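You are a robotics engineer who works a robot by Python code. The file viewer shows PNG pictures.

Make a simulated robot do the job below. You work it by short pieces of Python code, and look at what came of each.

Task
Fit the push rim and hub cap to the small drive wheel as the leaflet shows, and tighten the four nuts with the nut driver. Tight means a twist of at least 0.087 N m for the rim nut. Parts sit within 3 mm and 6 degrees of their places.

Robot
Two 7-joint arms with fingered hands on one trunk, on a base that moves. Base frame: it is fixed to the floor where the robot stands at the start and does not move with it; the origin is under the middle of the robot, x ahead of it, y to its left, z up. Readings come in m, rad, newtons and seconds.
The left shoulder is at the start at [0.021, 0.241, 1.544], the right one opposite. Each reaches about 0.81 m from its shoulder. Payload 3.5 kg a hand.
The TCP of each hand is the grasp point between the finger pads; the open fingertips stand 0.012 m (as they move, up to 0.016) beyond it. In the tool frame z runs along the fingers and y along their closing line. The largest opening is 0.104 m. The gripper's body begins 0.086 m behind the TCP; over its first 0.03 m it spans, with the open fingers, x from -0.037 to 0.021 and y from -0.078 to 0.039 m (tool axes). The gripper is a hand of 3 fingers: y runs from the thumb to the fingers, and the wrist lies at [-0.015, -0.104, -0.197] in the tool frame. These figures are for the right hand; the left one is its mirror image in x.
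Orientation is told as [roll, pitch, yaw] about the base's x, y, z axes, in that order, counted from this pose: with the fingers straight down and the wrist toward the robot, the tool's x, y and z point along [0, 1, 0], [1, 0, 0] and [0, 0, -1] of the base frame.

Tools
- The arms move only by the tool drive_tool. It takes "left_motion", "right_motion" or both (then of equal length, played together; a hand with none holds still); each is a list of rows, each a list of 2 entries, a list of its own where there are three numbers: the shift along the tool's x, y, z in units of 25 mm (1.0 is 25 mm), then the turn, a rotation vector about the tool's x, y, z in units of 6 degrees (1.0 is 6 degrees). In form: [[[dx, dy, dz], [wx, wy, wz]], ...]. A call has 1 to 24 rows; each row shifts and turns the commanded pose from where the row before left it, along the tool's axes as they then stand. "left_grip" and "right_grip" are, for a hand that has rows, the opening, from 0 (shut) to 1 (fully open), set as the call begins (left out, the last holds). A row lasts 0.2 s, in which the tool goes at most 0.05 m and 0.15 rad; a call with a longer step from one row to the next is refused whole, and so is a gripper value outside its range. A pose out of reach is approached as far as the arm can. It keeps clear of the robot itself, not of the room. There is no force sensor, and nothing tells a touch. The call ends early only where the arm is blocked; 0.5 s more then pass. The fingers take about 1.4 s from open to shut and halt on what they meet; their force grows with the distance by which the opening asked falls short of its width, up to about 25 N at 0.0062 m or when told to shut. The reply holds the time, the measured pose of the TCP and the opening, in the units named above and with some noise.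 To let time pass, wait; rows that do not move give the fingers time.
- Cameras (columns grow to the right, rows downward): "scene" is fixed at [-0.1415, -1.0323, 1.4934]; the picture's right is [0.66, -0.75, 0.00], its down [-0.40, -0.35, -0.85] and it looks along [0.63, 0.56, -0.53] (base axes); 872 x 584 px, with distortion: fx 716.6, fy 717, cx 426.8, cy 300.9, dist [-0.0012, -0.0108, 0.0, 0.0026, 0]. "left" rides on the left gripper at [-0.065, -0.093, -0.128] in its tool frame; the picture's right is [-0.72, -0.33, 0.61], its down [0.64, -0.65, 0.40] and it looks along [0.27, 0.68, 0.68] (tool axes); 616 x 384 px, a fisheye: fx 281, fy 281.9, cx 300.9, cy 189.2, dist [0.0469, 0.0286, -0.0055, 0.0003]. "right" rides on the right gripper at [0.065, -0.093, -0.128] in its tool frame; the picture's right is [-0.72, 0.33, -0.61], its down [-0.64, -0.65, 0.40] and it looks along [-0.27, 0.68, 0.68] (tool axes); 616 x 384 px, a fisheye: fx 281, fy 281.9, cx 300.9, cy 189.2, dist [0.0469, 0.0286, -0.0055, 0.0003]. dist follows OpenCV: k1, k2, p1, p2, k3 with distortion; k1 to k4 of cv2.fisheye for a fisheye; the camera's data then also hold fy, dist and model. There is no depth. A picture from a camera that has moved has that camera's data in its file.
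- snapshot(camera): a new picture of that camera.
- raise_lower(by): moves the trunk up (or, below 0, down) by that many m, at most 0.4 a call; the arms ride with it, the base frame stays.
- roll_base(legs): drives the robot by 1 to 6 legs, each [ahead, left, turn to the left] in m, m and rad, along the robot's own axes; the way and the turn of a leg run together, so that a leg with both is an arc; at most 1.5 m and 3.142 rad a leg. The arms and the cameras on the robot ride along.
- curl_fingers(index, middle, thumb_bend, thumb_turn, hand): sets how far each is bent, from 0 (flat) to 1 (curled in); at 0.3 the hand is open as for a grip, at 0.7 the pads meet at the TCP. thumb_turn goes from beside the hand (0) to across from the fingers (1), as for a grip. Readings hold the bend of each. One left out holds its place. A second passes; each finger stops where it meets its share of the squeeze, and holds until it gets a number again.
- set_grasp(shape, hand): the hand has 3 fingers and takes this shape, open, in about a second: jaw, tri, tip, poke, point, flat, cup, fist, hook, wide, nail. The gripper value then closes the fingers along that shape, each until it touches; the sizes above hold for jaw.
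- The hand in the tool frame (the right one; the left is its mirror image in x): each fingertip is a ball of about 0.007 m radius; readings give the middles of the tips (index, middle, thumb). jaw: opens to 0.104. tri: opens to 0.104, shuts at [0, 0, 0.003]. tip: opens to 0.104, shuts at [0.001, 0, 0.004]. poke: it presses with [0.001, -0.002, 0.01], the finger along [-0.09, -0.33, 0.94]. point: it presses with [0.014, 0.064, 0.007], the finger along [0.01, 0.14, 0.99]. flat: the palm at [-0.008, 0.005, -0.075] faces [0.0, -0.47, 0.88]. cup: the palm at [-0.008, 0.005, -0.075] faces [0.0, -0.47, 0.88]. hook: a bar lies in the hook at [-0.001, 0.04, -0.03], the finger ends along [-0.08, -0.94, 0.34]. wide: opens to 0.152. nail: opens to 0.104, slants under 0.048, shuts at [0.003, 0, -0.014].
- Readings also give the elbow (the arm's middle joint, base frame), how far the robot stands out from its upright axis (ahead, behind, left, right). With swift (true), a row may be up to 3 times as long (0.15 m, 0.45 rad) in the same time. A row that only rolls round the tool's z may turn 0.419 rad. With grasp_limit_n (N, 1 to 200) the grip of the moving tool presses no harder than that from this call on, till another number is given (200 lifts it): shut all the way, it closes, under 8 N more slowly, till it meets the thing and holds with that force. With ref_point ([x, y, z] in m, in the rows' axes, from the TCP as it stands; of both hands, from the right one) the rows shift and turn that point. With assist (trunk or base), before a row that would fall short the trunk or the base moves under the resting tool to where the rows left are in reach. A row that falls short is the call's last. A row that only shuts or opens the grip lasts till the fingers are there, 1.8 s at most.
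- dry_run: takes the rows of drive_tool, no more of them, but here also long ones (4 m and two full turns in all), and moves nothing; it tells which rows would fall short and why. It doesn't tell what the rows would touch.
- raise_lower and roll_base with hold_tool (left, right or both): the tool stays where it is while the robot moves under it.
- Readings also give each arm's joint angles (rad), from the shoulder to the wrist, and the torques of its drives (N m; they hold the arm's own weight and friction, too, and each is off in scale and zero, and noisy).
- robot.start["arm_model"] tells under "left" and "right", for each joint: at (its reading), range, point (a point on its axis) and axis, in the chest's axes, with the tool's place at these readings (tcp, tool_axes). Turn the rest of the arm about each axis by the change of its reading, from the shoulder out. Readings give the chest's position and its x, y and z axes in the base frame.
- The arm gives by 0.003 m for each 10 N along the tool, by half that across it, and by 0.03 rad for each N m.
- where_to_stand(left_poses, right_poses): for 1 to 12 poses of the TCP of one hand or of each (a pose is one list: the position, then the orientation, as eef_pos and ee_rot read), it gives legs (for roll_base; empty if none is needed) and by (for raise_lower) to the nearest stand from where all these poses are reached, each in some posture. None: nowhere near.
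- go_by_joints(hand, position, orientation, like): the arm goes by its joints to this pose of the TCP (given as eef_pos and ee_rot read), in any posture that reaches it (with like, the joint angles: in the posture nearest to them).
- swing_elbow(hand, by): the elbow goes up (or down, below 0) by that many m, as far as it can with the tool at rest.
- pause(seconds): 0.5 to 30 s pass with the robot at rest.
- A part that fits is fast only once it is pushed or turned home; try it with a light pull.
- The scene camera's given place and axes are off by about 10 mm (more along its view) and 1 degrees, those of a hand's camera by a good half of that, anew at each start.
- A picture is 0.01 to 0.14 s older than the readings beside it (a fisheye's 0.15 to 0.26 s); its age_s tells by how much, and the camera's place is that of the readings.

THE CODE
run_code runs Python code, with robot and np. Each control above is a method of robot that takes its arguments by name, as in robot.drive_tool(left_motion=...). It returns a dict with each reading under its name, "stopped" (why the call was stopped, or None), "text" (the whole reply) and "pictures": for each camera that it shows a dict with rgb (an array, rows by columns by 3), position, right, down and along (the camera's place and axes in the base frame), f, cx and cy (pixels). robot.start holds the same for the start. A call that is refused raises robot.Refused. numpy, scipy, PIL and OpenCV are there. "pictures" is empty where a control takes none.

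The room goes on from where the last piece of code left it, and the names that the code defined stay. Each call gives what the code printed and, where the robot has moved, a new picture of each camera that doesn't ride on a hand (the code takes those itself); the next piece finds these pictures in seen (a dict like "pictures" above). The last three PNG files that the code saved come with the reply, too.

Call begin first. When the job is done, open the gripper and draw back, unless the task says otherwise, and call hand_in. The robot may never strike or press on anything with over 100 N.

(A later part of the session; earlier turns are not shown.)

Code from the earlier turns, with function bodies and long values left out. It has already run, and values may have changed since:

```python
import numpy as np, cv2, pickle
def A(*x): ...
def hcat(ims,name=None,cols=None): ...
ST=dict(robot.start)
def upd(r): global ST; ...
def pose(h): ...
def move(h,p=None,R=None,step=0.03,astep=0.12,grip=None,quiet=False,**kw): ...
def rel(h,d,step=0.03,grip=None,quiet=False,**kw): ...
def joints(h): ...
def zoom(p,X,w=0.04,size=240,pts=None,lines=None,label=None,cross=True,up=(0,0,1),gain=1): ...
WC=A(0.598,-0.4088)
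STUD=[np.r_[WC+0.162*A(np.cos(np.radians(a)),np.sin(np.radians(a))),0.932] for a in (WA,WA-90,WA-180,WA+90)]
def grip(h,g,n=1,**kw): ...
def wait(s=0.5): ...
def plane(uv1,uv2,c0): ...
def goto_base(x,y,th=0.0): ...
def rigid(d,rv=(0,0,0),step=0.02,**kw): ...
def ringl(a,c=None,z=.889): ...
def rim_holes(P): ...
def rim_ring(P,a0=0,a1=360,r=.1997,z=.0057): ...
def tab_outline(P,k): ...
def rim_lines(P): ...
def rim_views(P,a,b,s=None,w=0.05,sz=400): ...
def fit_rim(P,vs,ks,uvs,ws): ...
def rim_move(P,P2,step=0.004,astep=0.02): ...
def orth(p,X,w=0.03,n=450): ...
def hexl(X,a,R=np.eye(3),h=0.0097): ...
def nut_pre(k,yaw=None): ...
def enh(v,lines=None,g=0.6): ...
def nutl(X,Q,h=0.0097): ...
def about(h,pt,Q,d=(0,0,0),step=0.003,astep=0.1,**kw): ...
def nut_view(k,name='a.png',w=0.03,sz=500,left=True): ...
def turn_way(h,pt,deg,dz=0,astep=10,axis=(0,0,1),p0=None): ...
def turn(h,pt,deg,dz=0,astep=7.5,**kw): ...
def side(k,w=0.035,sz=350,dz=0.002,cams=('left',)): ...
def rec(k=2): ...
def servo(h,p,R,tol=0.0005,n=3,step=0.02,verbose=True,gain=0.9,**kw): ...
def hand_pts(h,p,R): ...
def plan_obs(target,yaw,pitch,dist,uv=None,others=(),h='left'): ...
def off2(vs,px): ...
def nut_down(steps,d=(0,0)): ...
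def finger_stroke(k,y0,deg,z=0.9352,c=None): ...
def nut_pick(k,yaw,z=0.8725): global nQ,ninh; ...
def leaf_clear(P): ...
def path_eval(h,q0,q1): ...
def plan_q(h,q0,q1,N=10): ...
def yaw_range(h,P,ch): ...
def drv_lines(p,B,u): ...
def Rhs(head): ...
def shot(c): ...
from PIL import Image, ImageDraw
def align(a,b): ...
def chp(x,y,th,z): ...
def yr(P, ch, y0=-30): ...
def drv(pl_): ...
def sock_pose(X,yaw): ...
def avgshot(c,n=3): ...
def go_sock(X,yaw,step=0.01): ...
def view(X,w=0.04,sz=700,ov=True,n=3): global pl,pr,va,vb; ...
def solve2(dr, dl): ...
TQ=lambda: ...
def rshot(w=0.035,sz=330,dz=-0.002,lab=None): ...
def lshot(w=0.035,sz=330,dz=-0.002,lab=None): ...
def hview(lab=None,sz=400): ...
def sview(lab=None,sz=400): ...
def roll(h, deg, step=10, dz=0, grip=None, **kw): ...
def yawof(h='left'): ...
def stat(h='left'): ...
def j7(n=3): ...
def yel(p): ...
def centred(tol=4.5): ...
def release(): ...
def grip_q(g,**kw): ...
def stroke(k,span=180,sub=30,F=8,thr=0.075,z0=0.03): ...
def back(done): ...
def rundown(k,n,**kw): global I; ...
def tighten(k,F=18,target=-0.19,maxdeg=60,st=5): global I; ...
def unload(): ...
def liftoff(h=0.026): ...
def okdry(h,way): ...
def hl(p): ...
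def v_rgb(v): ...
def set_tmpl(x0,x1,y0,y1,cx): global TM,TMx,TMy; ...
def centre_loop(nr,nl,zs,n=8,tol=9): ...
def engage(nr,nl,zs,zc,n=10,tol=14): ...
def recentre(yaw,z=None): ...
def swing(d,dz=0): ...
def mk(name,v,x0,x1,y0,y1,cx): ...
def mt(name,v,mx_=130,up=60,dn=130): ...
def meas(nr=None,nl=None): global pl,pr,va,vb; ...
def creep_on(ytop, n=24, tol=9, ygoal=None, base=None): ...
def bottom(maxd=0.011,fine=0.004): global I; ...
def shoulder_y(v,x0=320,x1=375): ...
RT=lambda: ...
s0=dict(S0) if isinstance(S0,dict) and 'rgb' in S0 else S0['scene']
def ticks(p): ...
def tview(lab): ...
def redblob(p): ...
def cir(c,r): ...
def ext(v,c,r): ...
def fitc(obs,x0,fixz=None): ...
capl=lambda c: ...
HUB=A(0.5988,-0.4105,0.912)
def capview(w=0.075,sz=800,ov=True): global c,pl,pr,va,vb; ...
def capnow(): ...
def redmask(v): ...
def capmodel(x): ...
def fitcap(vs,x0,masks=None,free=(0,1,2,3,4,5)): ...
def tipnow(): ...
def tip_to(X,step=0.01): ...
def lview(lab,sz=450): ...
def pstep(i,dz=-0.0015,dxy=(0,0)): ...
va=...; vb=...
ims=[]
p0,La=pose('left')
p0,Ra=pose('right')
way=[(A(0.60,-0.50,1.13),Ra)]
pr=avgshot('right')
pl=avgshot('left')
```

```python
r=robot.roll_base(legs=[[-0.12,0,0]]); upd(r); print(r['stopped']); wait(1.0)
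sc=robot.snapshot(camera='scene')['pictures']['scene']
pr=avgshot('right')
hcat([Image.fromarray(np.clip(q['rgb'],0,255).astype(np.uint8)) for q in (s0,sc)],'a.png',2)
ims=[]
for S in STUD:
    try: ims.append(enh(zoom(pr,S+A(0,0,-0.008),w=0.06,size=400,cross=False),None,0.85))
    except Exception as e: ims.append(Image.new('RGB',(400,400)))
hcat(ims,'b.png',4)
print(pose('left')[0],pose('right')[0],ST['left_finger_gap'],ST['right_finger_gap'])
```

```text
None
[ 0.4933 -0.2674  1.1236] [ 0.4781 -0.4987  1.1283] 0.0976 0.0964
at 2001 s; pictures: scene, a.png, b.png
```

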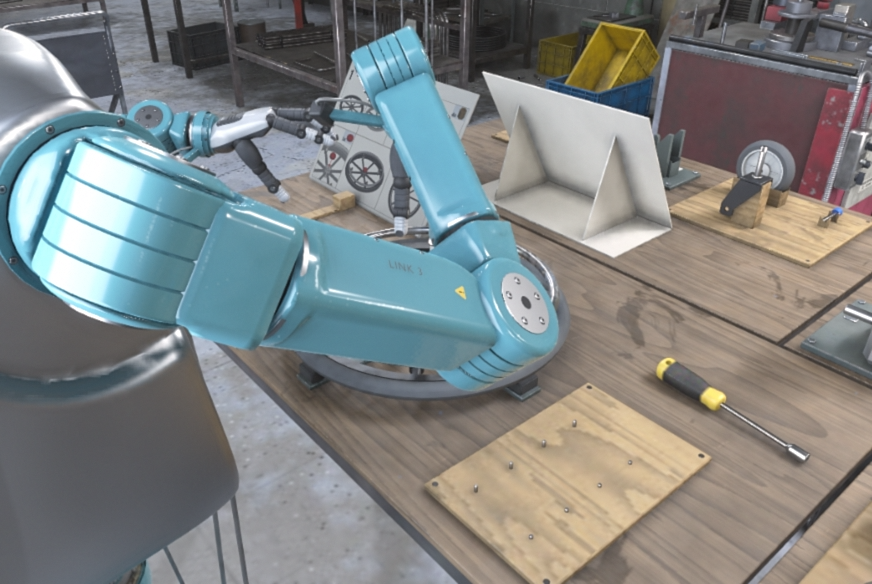

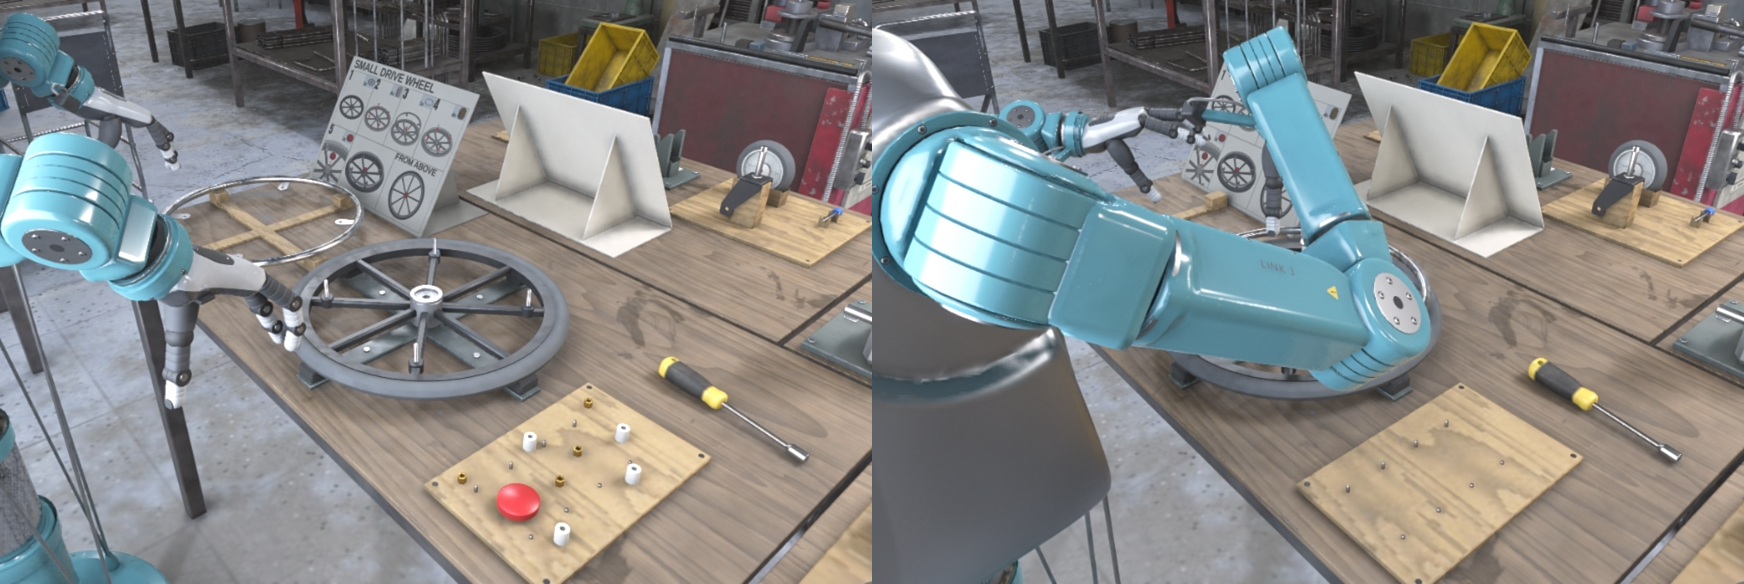

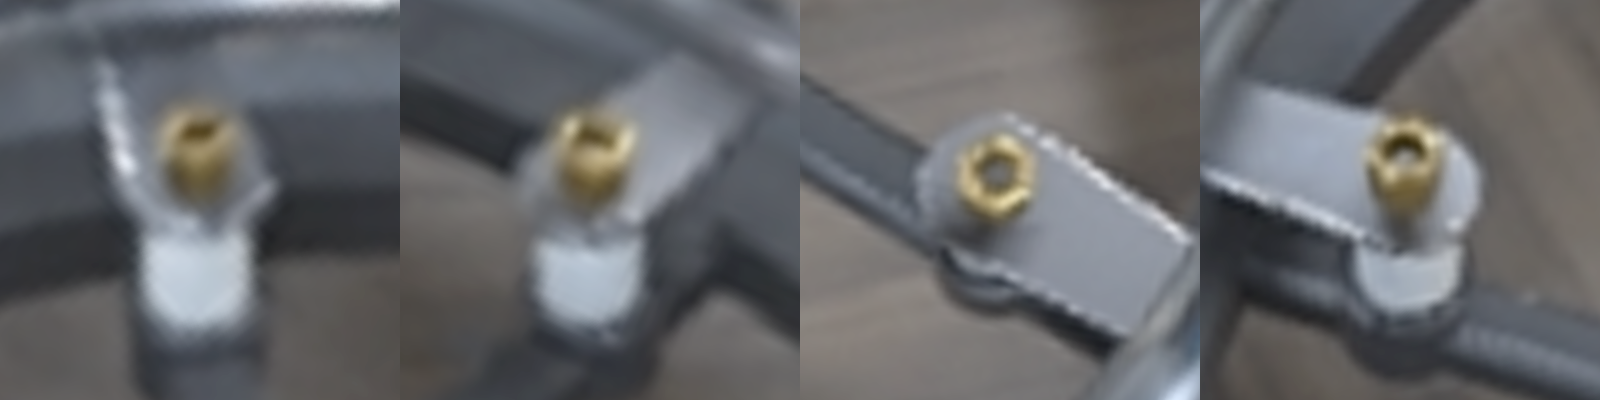

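Request:
hand_in()

```text
Handed in.
```

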